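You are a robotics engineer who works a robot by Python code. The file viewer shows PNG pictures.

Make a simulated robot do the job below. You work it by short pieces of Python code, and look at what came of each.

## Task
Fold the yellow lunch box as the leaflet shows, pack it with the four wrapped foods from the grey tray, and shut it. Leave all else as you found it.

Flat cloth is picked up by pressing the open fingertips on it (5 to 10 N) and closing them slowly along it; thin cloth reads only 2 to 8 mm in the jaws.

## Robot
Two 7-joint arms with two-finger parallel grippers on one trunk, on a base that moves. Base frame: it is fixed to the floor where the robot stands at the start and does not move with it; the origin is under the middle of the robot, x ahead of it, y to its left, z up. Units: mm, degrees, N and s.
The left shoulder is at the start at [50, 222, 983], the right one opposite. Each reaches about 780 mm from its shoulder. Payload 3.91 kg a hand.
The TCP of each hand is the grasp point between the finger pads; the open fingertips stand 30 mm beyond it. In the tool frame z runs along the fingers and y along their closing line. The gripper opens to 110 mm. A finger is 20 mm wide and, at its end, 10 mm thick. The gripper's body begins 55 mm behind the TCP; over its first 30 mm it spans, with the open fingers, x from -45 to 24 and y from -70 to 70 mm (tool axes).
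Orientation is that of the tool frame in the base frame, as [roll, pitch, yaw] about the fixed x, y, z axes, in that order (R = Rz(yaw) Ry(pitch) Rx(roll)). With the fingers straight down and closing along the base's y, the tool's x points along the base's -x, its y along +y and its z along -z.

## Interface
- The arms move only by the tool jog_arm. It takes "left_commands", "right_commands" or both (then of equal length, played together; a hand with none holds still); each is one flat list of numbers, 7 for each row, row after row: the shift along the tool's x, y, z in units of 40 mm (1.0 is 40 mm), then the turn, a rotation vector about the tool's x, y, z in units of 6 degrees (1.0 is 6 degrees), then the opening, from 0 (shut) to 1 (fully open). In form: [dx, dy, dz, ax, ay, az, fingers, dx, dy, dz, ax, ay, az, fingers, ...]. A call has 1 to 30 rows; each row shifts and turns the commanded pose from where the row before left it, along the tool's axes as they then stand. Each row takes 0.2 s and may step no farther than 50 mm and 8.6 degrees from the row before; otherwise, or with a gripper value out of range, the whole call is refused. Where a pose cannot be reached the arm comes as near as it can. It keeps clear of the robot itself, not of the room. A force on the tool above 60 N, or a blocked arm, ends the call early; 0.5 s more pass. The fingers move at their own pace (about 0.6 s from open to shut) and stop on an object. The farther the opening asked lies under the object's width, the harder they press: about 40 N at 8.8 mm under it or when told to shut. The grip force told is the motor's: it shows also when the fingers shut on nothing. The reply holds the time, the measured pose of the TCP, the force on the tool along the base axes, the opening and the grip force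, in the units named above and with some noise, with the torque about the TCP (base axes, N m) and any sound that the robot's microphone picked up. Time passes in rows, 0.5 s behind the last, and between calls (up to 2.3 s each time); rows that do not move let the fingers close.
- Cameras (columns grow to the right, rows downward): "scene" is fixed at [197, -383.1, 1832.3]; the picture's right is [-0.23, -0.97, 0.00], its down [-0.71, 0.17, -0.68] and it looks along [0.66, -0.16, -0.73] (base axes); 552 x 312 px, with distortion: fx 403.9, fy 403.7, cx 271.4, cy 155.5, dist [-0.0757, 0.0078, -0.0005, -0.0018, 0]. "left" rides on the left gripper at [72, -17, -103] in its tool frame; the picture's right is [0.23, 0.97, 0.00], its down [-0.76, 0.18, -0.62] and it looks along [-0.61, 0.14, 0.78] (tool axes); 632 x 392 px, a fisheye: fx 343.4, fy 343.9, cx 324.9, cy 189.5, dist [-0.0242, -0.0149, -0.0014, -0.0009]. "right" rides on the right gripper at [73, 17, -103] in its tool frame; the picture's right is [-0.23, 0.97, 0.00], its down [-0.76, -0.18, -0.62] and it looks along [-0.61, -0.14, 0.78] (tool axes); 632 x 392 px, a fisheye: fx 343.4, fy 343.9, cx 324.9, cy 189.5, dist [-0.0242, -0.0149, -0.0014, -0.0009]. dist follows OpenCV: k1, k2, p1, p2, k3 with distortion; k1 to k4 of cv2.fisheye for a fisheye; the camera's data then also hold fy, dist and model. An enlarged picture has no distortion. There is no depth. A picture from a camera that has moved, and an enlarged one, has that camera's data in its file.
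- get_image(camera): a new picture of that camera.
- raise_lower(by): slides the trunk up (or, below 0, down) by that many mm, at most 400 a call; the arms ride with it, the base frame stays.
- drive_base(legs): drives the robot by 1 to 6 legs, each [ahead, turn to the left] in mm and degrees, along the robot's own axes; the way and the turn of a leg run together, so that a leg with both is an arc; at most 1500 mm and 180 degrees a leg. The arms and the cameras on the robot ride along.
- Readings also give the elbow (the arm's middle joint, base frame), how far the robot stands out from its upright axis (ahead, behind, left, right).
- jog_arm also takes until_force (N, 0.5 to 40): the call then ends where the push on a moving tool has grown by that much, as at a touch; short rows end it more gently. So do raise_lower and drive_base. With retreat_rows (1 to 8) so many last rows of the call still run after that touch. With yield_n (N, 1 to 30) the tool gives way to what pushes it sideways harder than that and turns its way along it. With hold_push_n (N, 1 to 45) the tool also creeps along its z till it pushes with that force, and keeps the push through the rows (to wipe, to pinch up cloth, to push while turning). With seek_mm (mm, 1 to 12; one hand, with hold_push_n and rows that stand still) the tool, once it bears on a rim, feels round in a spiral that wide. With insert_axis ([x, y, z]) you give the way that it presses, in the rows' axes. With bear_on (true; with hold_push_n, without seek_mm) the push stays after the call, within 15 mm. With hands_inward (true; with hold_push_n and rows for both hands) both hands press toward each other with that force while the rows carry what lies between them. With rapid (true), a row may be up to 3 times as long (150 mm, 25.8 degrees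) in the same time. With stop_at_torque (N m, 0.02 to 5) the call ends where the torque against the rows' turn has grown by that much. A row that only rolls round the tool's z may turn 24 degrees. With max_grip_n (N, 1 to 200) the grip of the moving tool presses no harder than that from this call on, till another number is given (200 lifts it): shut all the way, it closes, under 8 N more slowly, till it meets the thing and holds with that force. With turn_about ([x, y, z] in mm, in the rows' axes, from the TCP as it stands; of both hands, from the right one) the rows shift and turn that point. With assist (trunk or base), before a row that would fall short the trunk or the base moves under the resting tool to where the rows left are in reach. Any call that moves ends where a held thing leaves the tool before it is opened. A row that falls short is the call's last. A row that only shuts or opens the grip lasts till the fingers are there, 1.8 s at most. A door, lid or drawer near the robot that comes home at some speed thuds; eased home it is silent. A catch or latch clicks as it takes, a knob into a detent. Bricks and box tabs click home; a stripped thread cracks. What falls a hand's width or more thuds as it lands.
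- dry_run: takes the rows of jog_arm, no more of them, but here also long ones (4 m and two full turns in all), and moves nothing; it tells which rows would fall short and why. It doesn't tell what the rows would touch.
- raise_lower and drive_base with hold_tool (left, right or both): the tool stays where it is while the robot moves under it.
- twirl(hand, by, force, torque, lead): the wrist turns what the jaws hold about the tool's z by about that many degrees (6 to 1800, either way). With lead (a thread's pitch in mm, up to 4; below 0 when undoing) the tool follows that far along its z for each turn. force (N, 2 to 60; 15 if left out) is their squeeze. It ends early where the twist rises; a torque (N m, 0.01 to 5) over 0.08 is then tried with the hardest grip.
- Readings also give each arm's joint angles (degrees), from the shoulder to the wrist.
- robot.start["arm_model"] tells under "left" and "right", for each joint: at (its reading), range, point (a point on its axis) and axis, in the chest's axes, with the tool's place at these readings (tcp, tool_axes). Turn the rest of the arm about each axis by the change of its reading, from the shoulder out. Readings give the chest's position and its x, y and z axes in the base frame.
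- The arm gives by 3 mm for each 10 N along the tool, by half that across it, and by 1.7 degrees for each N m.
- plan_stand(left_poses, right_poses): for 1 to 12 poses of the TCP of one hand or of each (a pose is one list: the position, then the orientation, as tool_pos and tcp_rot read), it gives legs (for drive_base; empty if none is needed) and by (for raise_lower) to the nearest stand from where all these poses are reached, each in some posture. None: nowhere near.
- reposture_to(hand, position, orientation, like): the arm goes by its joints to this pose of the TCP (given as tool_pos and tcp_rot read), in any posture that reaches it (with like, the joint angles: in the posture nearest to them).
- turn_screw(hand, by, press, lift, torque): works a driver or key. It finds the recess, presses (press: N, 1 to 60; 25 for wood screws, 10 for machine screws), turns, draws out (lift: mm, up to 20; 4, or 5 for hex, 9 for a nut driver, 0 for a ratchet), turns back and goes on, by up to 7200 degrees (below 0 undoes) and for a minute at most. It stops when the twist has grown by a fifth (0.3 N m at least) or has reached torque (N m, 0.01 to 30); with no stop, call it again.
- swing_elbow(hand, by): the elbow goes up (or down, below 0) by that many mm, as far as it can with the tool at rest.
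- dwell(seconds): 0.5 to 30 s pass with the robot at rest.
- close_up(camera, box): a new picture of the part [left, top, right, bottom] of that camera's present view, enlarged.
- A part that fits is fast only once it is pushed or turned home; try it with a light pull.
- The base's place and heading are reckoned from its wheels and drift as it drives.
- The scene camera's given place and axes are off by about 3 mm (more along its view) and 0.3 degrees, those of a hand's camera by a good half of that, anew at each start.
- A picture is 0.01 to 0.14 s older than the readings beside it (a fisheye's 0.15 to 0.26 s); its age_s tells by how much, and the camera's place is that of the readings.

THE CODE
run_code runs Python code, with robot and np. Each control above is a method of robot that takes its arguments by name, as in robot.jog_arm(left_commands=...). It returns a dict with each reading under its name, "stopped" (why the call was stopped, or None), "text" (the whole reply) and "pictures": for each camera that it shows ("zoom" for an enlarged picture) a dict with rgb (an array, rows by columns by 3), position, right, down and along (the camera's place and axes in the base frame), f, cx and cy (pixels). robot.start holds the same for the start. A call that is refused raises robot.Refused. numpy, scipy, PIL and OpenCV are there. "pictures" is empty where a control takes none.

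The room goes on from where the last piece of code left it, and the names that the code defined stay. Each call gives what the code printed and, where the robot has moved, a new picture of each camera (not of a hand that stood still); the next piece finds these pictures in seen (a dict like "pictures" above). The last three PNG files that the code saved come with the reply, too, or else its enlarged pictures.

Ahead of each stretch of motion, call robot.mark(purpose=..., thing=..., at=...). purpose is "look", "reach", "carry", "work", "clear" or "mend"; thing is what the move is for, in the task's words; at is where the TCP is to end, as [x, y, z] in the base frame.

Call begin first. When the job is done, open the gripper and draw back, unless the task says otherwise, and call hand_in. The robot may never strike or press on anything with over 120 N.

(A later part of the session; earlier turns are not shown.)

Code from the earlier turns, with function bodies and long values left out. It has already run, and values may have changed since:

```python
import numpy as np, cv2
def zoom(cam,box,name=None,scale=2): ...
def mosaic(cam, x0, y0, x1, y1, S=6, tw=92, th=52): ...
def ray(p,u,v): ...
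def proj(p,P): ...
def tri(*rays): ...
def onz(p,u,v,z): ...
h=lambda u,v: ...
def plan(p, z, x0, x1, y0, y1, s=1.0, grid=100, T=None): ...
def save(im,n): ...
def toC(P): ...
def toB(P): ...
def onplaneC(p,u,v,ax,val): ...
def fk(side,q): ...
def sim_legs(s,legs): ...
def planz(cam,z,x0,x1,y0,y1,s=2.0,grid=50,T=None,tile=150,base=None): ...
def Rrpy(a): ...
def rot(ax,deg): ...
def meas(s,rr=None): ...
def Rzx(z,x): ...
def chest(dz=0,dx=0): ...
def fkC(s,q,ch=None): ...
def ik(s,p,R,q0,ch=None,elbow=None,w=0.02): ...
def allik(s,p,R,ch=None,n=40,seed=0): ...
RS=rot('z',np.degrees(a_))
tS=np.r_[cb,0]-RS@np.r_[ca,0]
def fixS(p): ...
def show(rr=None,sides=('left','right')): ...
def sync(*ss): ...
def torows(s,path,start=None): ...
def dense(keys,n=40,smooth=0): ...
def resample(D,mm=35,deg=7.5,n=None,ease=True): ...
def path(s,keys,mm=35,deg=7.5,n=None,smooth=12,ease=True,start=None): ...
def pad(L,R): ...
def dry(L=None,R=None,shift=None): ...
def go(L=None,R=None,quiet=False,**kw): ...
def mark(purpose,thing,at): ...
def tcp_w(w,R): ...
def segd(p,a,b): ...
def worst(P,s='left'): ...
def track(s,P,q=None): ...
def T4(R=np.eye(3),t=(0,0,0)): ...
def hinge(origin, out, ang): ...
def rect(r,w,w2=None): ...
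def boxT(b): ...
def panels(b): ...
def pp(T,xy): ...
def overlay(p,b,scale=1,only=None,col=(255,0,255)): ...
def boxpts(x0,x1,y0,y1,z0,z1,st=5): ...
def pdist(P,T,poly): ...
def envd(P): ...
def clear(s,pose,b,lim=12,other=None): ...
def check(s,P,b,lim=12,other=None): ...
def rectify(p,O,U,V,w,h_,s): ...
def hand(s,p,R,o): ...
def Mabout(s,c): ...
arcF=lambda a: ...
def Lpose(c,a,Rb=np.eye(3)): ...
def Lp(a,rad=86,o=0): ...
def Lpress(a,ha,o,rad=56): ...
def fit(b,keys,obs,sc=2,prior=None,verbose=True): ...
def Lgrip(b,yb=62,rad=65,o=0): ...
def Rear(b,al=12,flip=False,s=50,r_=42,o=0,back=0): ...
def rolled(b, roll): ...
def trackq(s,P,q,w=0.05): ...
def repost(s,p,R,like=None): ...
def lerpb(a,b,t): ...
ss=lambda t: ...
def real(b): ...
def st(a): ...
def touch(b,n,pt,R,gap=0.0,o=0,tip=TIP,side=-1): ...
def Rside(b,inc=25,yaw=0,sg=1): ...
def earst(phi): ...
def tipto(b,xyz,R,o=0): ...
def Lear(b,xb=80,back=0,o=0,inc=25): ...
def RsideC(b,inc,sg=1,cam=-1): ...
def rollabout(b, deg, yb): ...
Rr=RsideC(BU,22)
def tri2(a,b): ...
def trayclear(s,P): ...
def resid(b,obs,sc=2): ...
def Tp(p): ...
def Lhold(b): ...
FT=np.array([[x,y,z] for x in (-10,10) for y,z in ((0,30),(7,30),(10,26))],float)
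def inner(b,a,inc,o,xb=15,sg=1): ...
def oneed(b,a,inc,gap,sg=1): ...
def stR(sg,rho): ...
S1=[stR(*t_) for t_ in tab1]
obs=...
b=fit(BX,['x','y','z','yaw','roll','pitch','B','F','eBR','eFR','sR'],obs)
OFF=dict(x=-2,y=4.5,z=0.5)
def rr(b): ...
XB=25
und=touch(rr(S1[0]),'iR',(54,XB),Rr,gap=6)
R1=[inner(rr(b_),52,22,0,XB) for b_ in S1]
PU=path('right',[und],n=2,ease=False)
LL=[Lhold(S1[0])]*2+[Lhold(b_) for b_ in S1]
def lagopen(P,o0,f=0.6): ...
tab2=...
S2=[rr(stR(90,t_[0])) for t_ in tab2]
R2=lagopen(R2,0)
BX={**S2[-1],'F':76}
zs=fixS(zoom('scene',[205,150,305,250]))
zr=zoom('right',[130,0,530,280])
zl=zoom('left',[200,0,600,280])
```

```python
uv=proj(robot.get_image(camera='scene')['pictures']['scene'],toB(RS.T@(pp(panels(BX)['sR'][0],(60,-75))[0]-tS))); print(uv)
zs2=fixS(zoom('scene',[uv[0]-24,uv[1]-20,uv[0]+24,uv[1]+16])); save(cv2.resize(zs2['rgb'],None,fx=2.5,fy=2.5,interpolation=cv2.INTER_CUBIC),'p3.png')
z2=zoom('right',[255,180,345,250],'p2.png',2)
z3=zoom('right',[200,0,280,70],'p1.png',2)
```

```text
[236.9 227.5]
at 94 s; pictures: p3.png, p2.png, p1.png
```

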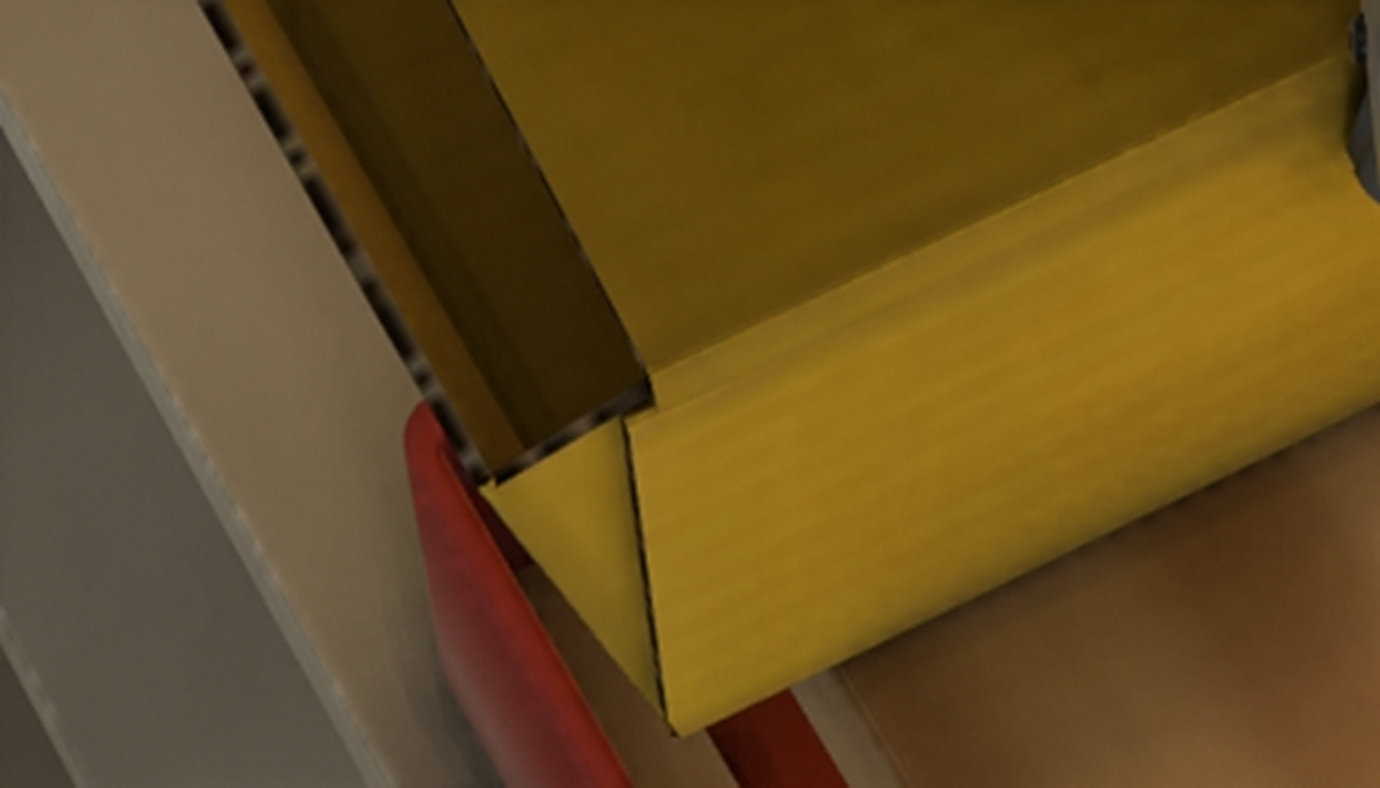

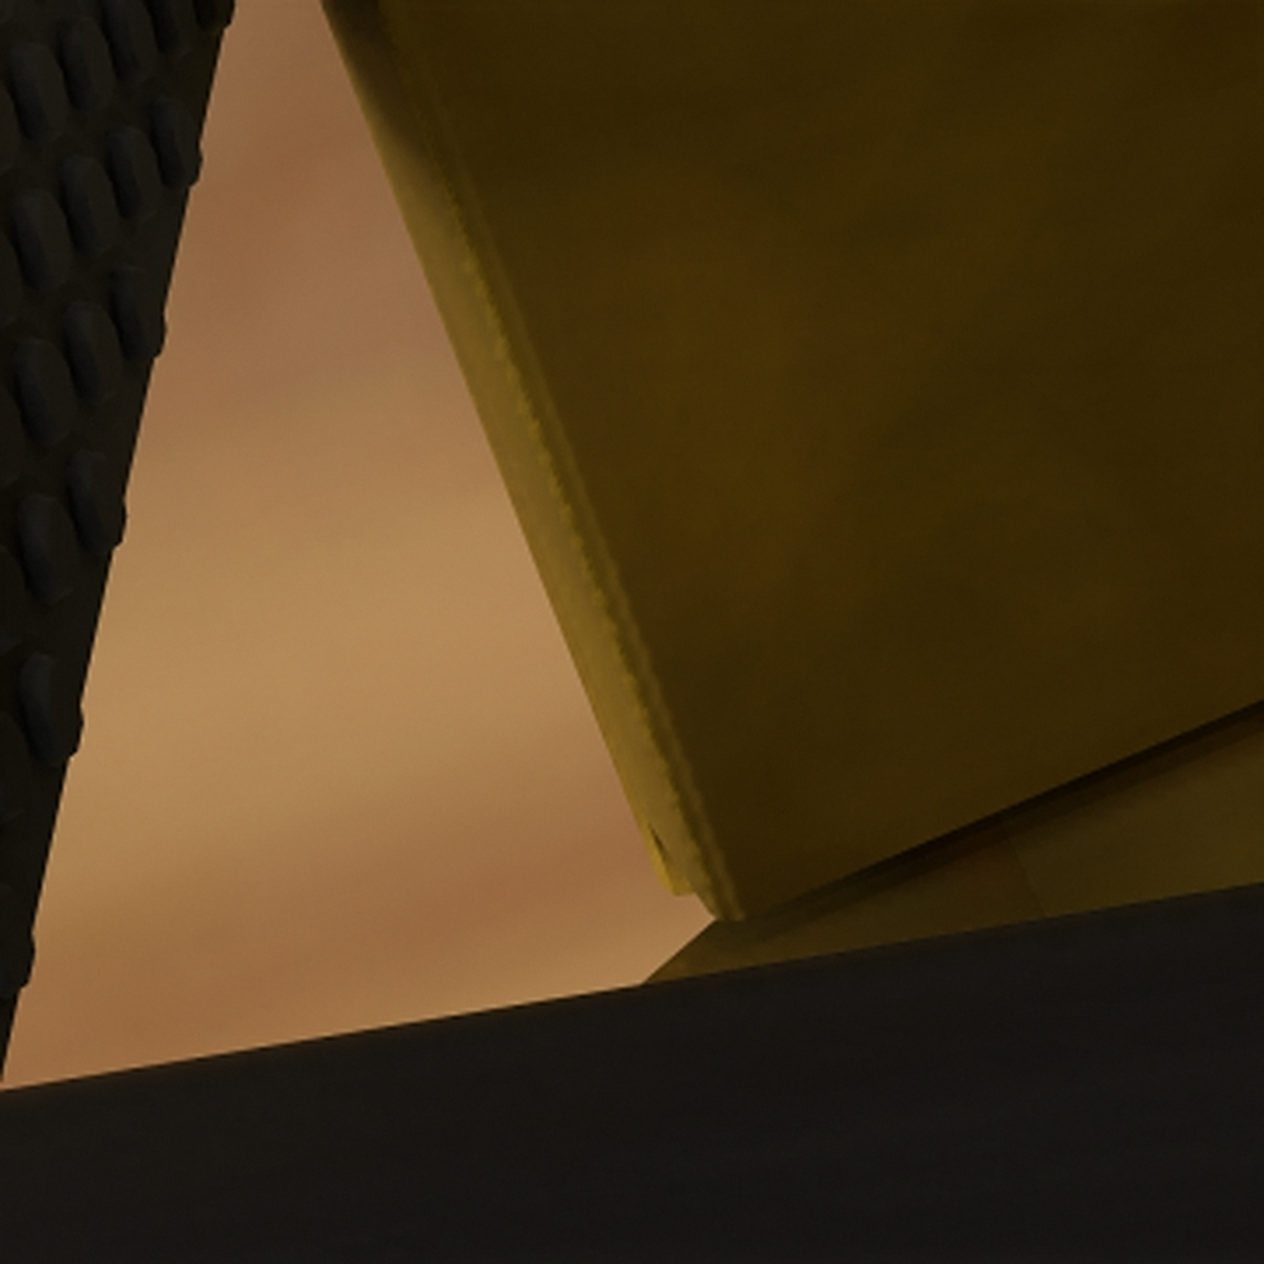

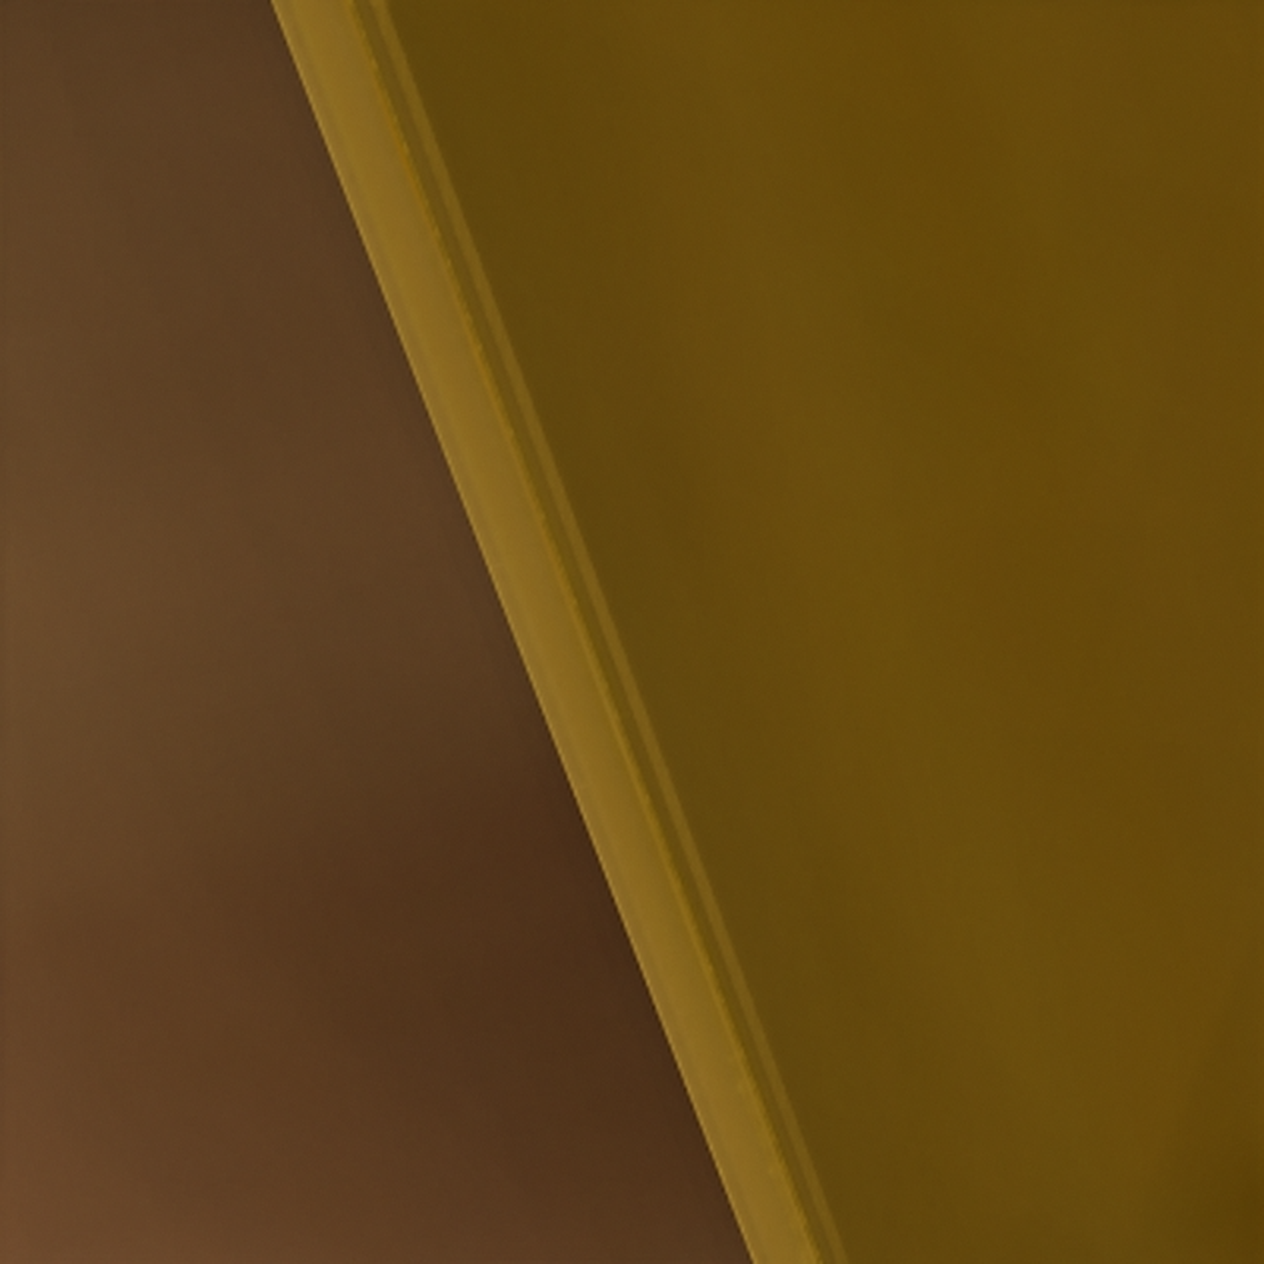

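```python
RA={'al':None}
def panels_al(b,al):
    PN=panels(b)
    for n,key in (('R','rR'),('L','rL')):
        a_=b.get('al'+n)
        if a_ is None: continue
        T1=PN['s'+n][0]@hinge((73.5,0),(1,0),a_); PN['t'+n]=(T1,rect(6.5,77)); PN['i'+n]=(T1@hinge((6.5,0),(1,0),b[key]-a_),rect(71.5,77,74))
    return PN
if 'panels0' not in globals():
    panels0=panels
    def panels(b):
        PN=panels0(b)
        for n,key in (('R','rR'),('L','rL')):
            a_=b.get('al'+n)
            if a_ is None: continue
            T1=PN['s'+n][0]@hinge((73.5,0),(1,0),a_); PN['t'+n]=(T1,rect(6.5,77)); PN['i'+n]=(T1@hinge((6.5,0),(1,0),b[key]-a_),rect(71.5,77,74))
        return PN
def inner2(b,a,xb,inc,psi,o,sg=1):
    R=boxT(b)[:3,:3]@rot('z',-psi*sg)@RsideC(b,inc,sg); n='iR' if sg==1 else 'iL'
    tip=(FT+[0,o/2,0])*[1,sg,1]; T=panels(b)[n][0]; nrm=T[:3,2]; c=pp(T,(a,xb*sg))[0]-nrm*1.4; ctr=np.array([0,sg*o/2,30.])
    sup=(((tip-ctr)@R.T)@nrm).max(); return (c-nrm*sup-R@ctr,R,o)
def outer_pts(ps,sg=1):
    p,R,o=ps; G=np.array([[x,-sg*o/2,z] for x in np.linspace(-10,10,21) for z in np.linspace(0,30,11)]); return G@R.T+p
def gap_outer(b,ps,names,sg=1):
    PN=panels(b); P=outer_pts(ps,sg); return min(pdist(P,*PN[n]).min() for n in names)-1.4
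def solve_o(b,a,xb,zout,psi,gap,names,sg=1):
    zin=(inner2(b,a,xb,90,psi,0,sg)[0][2]-30)-b['z']
    for o in np.arange(112,8,-0.5):
        inc=np.degrees(np.arccos(np.clip((zin-zout)/o,0,0.9))); ps=inner2(b,a,xb,inc,psi,o,sg)
        if gap_outer(b,ps,names,sg)<=max(gap,0): return inner2(b,a,xb,inc,psi,o+min(gap,0),sg),inc
    return ps,inc
BX={**BX,'F':73.5,'alR':12,'rR':92}
cur=inner2(BX,48,25,73,0,53); print('model vs now',cur[0]-meas('right')[0])
Q=[];QB=[]
for xb,a,rho in ((22,47,87),(12,46,85),(0,45,85),(-9,44,86),(-13,44,87)):
    b_={**BX,'rR':rho}; ps,inc=solve_o(b_,a,xb,61,0,0.5,['sR']); Q.append(ps);QB.append(b_)
b_={**BX,'rR':88}
for psi in (7,14,21,28,35,41,46,50,54,58,61,62.5):
    g_=0.8 if psi<45 else np.interp(psi,[45,50,62],[2,5,5]); ps,inc=solve_o(b_,44,-13,60,psi,g_,['sR','F','eFR']); Q.append(ps);QB.append(b_)
    print(psi,round(ps[2],1),round(inc),np.round(outer_pts(ps).reshape(21,11,3)[[0,-1],-1]-[BX['x'],BX['y'],BX['z']]).tolist())
```

```text
model vs now [ 0.7  1.2 -1.3]
7 54.0 65 [[-9.0, -129.0, 60.0], [-29.0, -126.0, 60.0]]
14 56.0 66 [[-16.0, -131.0, 60.0], [-35.0, -126.0, 60.0]]
21 59.0 67 [[-23.0, -133.0, 60.0], [-42.0, -126.0, 60.0]]
28 63.0 68 [[-32.0, -135.0, 60.0], [-49.0, -126.0, 60.0]]
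35 68.5 70 [[-42.0, -137.0, 60.0], [-58.0, -126.0, 60.0]]
41 75.0 72 [[-52.0, -139.0, 60.0], [-67.0, -126.0, 60.0]]
46 84.5 74 [[-64.0, -143.0, 60.0], [-78.0, -128.0, 60.0]]
50 90.5 75 [[-74.0, -143.0, 60.0], [-86.0, -127.0, 60.0]]
54 99.5 77 [[-85.0, -144.0, 60.0], [-97.0, -128.0, 60.0]]
58 103.5 77 [[-93.0, -141.0, 60.0], [-104.0, -124.0, 60.0]]
61 104.0 77 [[-97.0, -137.0, 60.0], [-107.0, -119.0, 60.0]]
62.5 104.0 77 [[-98.0, -135.0, 60.0], [-108.0, -117.0, 60.0]]
at 94 s; pictures: none, as the robot has not moved
```

```python
Q1=Q[:5]; print([(np.round(q[0]).tolist(),q[2]) for q in Q1])
dry(R=Q)
mark('work','right side wall of the yellow lunch box',Q1[-1][0]); go(R=Q1+[Q1[-1]]*2)
BX=QB[4]
zs=fixS(zoom('scene',[205,150,305,250])); save(overlay(zs,BX,2),'p3.png')
zr=zoom('right',[130,0,530,280]); save(overlay(zr,BX,2),'p2.png')
```

```text
[([84.0, -654.0, 939.0], np.float64(55.0)), ([74.0, -656.0, 940.0], np.float64(54.5)), ([62.0, -656.0, 939.0], np.float64(53.5)), ([53.0, -657.0, 939.0], np.float64(52.5)), ([49.0, -656.0, 939.0], np.float64(52.0))]
dry: every row is in reach
t 95.8 stopped None
L p [ 140.4 -403.5  883.8] err [-1.6  0.6  2.7] [ 0.1  0.2 -0.1] F [-1.5 -0.2  3.8] T [-0.33, 0.09, -0.23] open 2.4 40.7 
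   q [65, 46, -65, 62, 137, -80, 92] elbow [-143. -196.  983.]
R p [  46.8 -656.2  939. ] err [-2.2 -0.2 -0. ] [ 0.2 -0.1 -0.1] F [0.4 0.5 1.5] T [0.06, -0.03, -0.06] open 52.6 0.4 
   q [83, 35, -74, 104, -84, 78, -110] elbow [  -69. -1000.  1048.]
  > right joints allow a turn about the tool's z of: [320.0, -60.0]
at 96 s; pictures: scene, right, p3.png, p2.png
```

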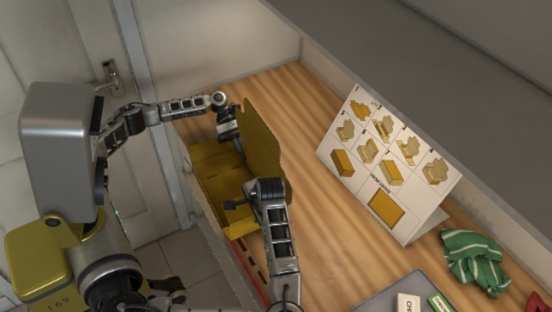

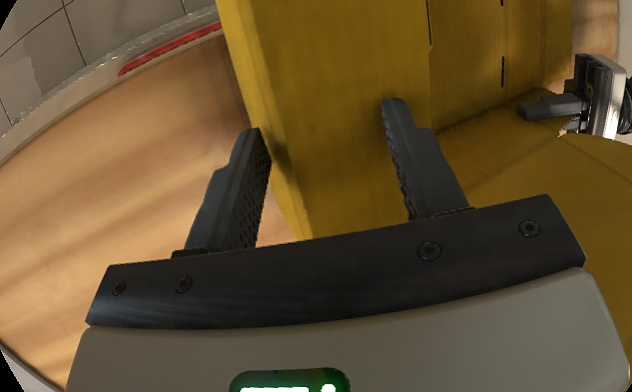

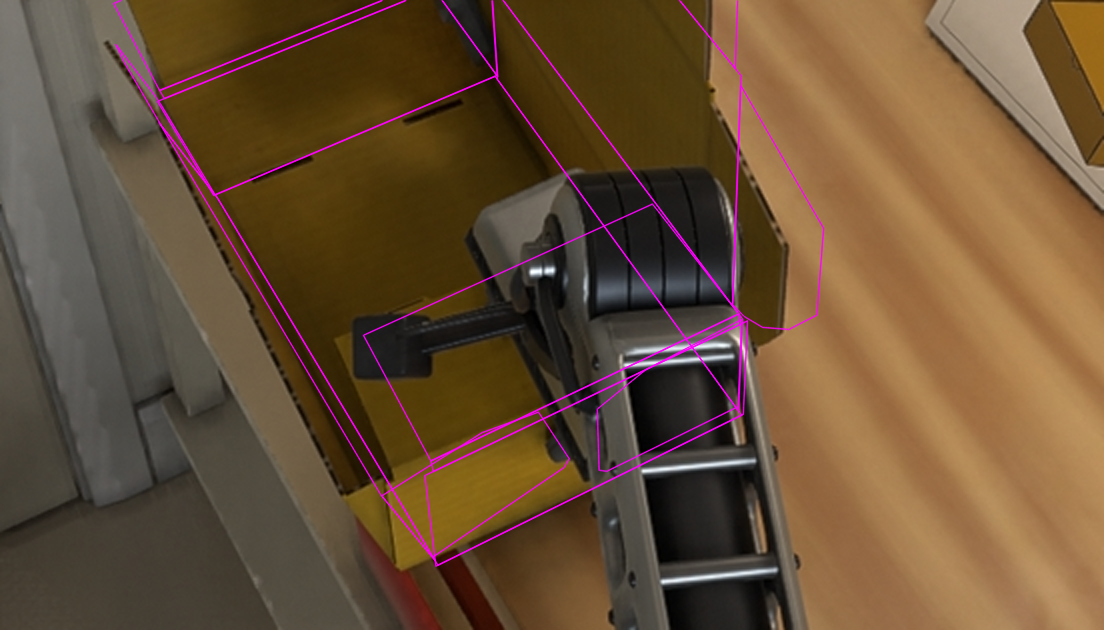

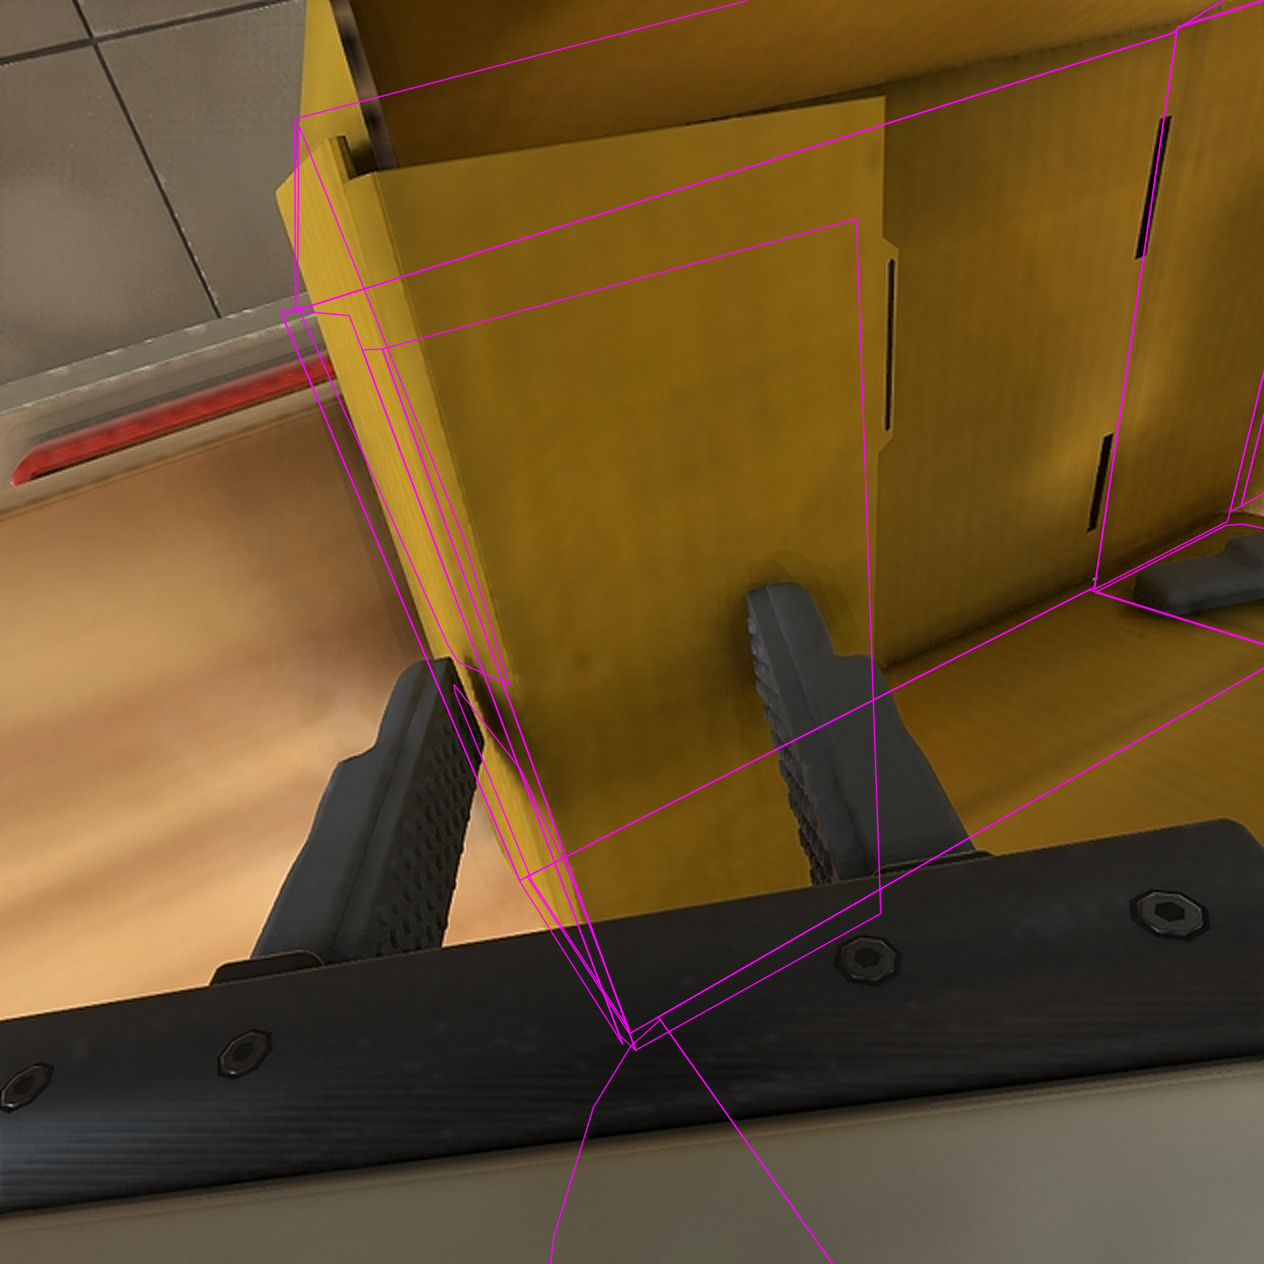

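```python
import inspect
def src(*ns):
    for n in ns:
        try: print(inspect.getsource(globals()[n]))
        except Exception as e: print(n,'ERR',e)
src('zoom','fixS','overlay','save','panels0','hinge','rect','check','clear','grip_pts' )
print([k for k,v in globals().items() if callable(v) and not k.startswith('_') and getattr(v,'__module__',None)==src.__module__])
```

```text
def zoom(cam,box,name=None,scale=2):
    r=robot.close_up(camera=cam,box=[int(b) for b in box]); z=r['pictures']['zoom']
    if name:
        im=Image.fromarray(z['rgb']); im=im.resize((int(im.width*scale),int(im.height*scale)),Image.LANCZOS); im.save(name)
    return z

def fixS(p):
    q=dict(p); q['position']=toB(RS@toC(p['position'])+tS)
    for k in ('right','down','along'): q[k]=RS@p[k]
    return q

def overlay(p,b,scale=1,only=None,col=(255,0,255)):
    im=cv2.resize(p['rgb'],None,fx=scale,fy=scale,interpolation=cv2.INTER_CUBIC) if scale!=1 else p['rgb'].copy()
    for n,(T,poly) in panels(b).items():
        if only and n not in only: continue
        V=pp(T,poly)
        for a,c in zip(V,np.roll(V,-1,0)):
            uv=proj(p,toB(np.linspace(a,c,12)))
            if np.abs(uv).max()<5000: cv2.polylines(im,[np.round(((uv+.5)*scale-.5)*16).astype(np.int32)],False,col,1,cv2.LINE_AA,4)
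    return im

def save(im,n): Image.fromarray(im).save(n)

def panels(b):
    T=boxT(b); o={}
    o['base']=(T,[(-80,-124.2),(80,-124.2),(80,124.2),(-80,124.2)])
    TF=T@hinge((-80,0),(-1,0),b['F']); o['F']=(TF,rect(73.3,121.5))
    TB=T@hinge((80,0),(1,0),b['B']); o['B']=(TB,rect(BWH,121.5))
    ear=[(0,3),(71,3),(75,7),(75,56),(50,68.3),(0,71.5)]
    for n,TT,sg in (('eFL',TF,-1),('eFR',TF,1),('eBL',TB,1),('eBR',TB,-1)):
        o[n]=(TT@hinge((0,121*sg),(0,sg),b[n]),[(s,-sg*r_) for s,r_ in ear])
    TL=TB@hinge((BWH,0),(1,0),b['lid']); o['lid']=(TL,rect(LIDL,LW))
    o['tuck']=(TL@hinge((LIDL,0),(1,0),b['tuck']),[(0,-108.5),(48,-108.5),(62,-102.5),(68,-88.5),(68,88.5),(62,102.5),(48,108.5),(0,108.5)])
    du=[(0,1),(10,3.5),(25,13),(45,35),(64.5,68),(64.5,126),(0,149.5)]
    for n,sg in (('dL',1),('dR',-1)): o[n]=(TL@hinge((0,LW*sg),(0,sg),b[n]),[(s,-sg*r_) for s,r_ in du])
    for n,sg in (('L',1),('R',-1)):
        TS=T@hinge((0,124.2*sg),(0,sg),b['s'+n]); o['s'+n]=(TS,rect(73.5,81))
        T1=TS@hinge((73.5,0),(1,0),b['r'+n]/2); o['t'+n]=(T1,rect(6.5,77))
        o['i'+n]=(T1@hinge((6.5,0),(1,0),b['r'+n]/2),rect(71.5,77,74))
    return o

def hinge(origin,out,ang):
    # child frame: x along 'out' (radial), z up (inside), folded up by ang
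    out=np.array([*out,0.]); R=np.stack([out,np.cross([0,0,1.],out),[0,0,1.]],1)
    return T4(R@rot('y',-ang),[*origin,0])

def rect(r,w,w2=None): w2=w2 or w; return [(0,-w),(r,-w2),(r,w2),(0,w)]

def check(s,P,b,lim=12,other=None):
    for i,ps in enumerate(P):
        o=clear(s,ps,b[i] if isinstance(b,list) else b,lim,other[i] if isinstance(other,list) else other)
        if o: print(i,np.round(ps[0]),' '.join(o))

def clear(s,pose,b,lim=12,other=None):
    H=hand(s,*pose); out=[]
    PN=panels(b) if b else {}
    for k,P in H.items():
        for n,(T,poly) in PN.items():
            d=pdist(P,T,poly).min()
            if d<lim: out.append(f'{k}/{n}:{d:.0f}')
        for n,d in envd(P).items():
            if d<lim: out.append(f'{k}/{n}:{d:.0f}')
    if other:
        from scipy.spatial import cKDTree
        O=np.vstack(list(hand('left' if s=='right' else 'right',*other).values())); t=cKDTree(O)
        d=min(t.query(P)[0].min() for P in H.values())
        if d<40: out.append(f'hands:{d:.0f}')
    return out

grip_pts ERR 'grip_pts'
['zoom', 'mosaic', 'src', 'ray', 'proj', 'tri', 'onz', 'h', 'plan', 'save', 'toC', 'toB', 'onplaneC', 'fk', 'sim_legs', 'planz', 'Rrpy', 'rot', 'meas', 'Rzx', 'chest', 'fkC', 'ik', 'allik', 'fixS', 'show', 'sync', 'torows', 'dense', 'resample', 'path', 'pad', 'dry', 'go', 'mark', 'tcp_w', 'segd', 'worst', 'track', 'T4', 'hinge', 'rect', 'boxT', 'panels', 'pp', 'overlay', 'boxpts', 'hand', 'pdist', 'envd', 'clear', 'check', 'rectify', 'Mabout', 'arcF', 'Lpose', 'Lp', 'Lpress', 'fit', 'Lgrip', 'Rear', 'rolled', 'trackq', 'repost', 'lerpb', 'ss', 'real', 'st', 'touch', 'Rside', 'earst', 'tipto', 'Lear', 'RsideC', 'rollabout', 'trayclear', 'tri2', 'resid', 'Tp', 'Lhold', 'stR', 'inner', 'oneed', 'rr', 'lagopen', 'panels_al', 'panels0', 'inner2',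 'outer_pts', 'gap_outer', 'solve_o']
at 96 s; pictures: none, as the robot has not moved
```

```python
zs=fixS(zoom('scene',[150,130,390,266],'zs.png',2))
zr=zoom('right',[0,0,632,392],'zr.png',2)
zl=zoom('left',[0,0,632,392],'zl.png',2)
print(BX); show()
print(zs['rgb'].shape, zr['rgb'].shape)
```

```text
{'x': 62, 'y': np.float64(-540.5), 'z': np.float64(840.0), 'yaw': 0, 'pitch': -0.0, 'roll': -0.0, 'F': 73.5, 'B': 90.0, 'lid': 0, 'tuck': np.float64(0.0), 'dL': np.float64(0.0), 'dR': np.float64(0.0), 'eFL': np.float64(0.0), 'eFR': 90.0, 'eBL': np.float64(0.0), 'eBR': 90.0, 'sL': np.float64(0.0), 'sR': 90, 'rL': np.float64(0.0), 'rR': 87, 'alR': 12}
t 95.8 stopped None
L p [ 140.4 -403.5  883.8] err [-1.6  0.6  2.7] [ 0.1  0.2 -0.1] F [-1.5 -0.2  3.8] T [-0.33, 0.09, -0.23] open 2.4 40.7 
   q [65, 46, -65, 62, 137, -80, 92] elbow [-143. -196.  983.]
R p [  46.8 -656.2  939. ] err [-2.2 -0.2 -0. ] [ 0.2 -0.1 -0.1] F [0.4 0.5 1.5] T [0.06, -0.03, -0.06] open 52.6 0.4 
   q [83, 35, -74, 104, -84, 78, -110] elbow [  -69. -1000.  1048.]
  > right joints allow a turn about the tool's z of: [320.0, -60.0]
(315, 552, 3) (632, 632, 3)
at 96 s; pictures: zs.png, zr.png, zl.png
```

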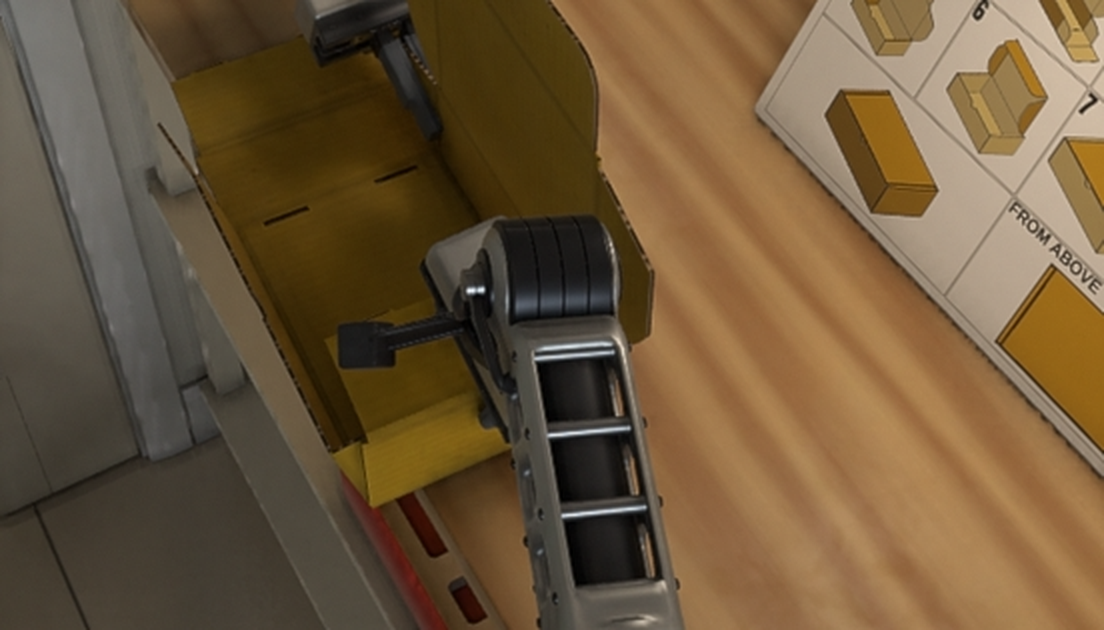

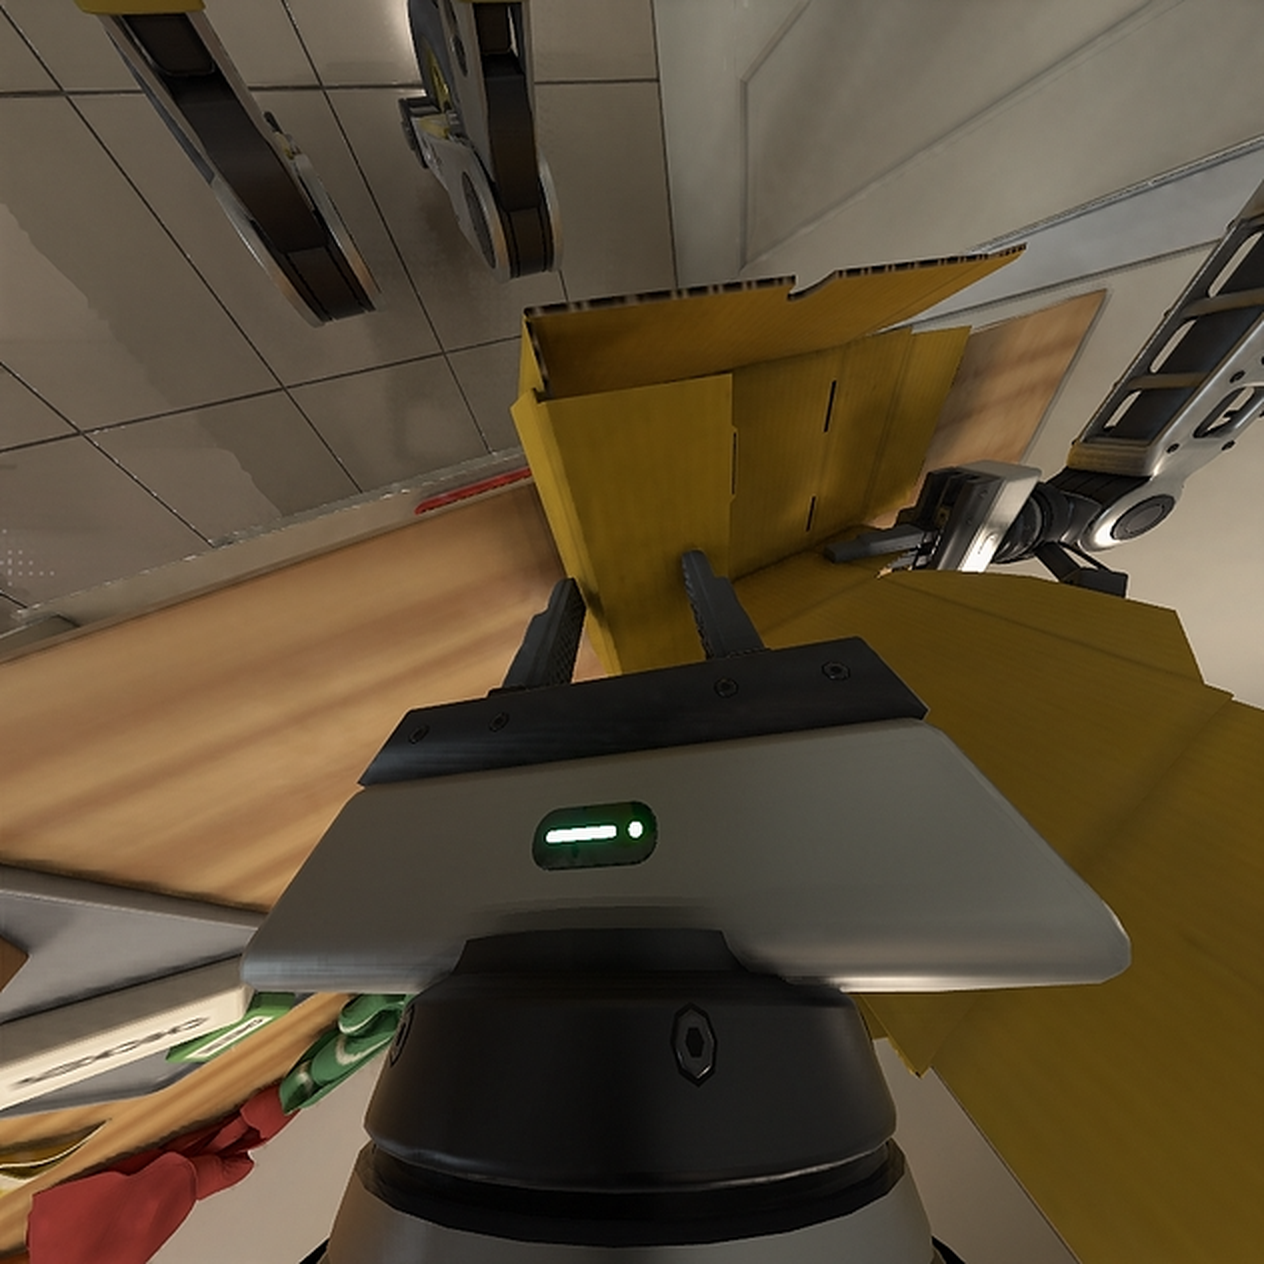

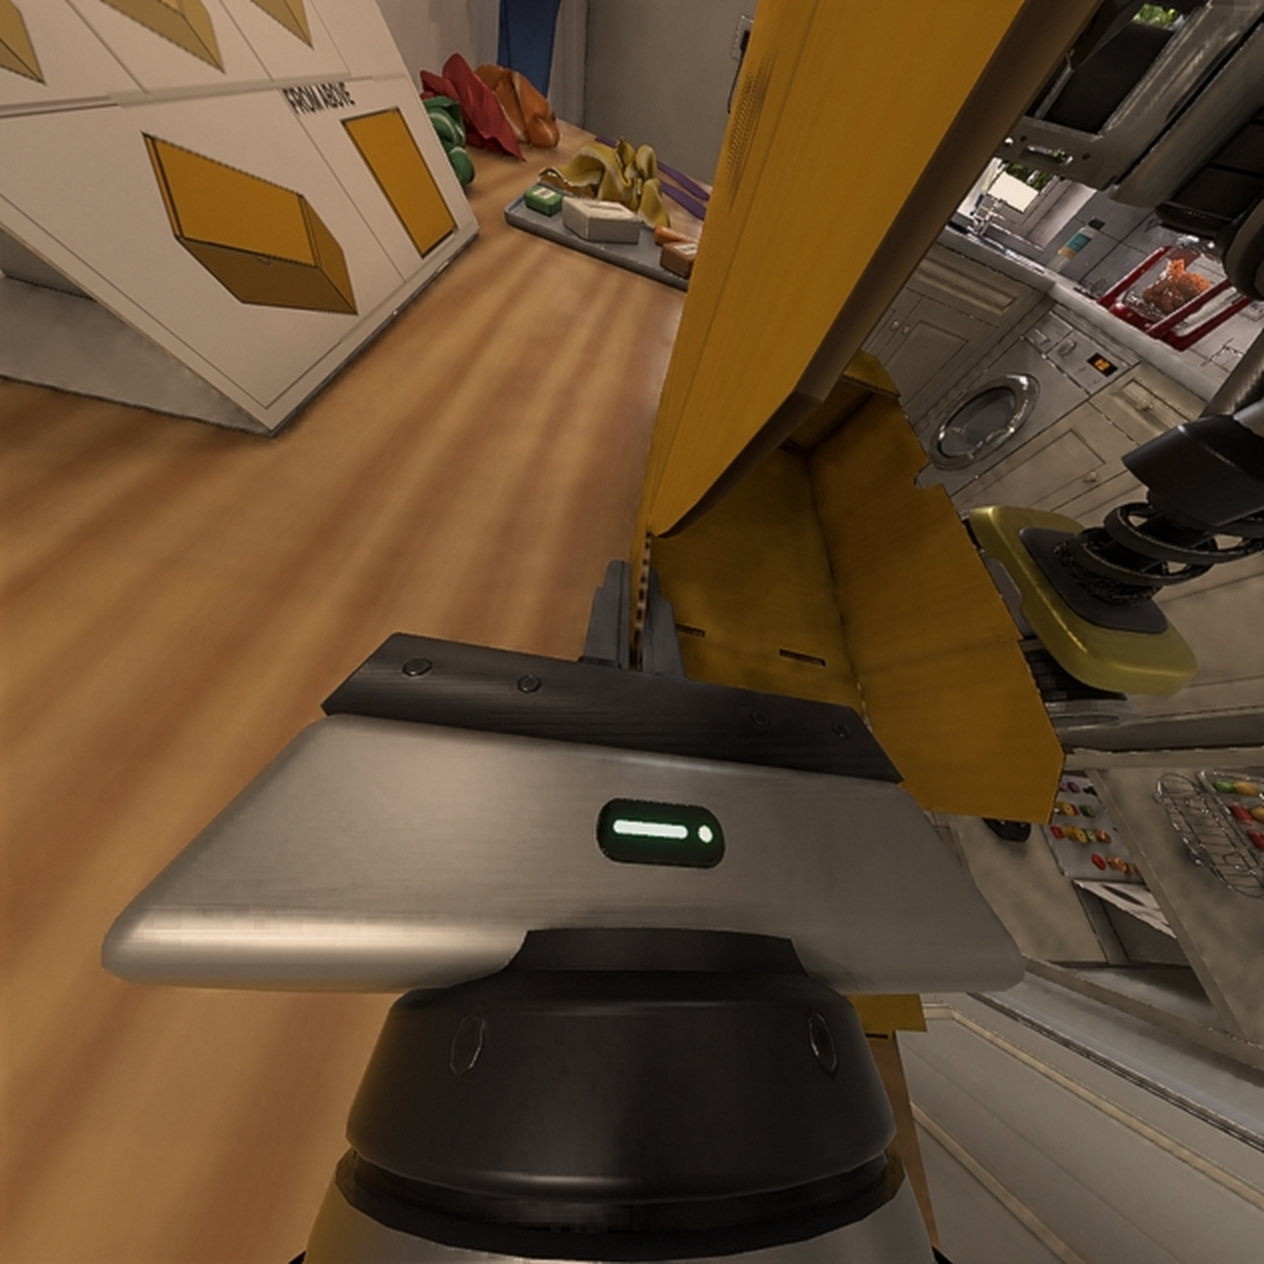

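```python
zr=zoom('right',[220,0,520,230],'zr.png',2)
zl=zoom('left',[300,40,632,330],'zl.png',2)
print(zr['rgb'].shape,zl['rgb'].shape)
B1={**BX,'yaw':-4.5}
# rotate about left back corner
c=boxT(BX)[:3,:3]@np.array([80,121,0])+boxT(BX)[:3,3]; d=c-rot('z',-4.5)@np.array([80,121,0]); B1['x'],B1['y']=d[0],d[1]
save(overlay(zs,B1,2),'o.png')
```

```text
(632, 632, 3) (632, 632, 3)
at 96 s; pictures: zr.png, zl.png, o.png
```

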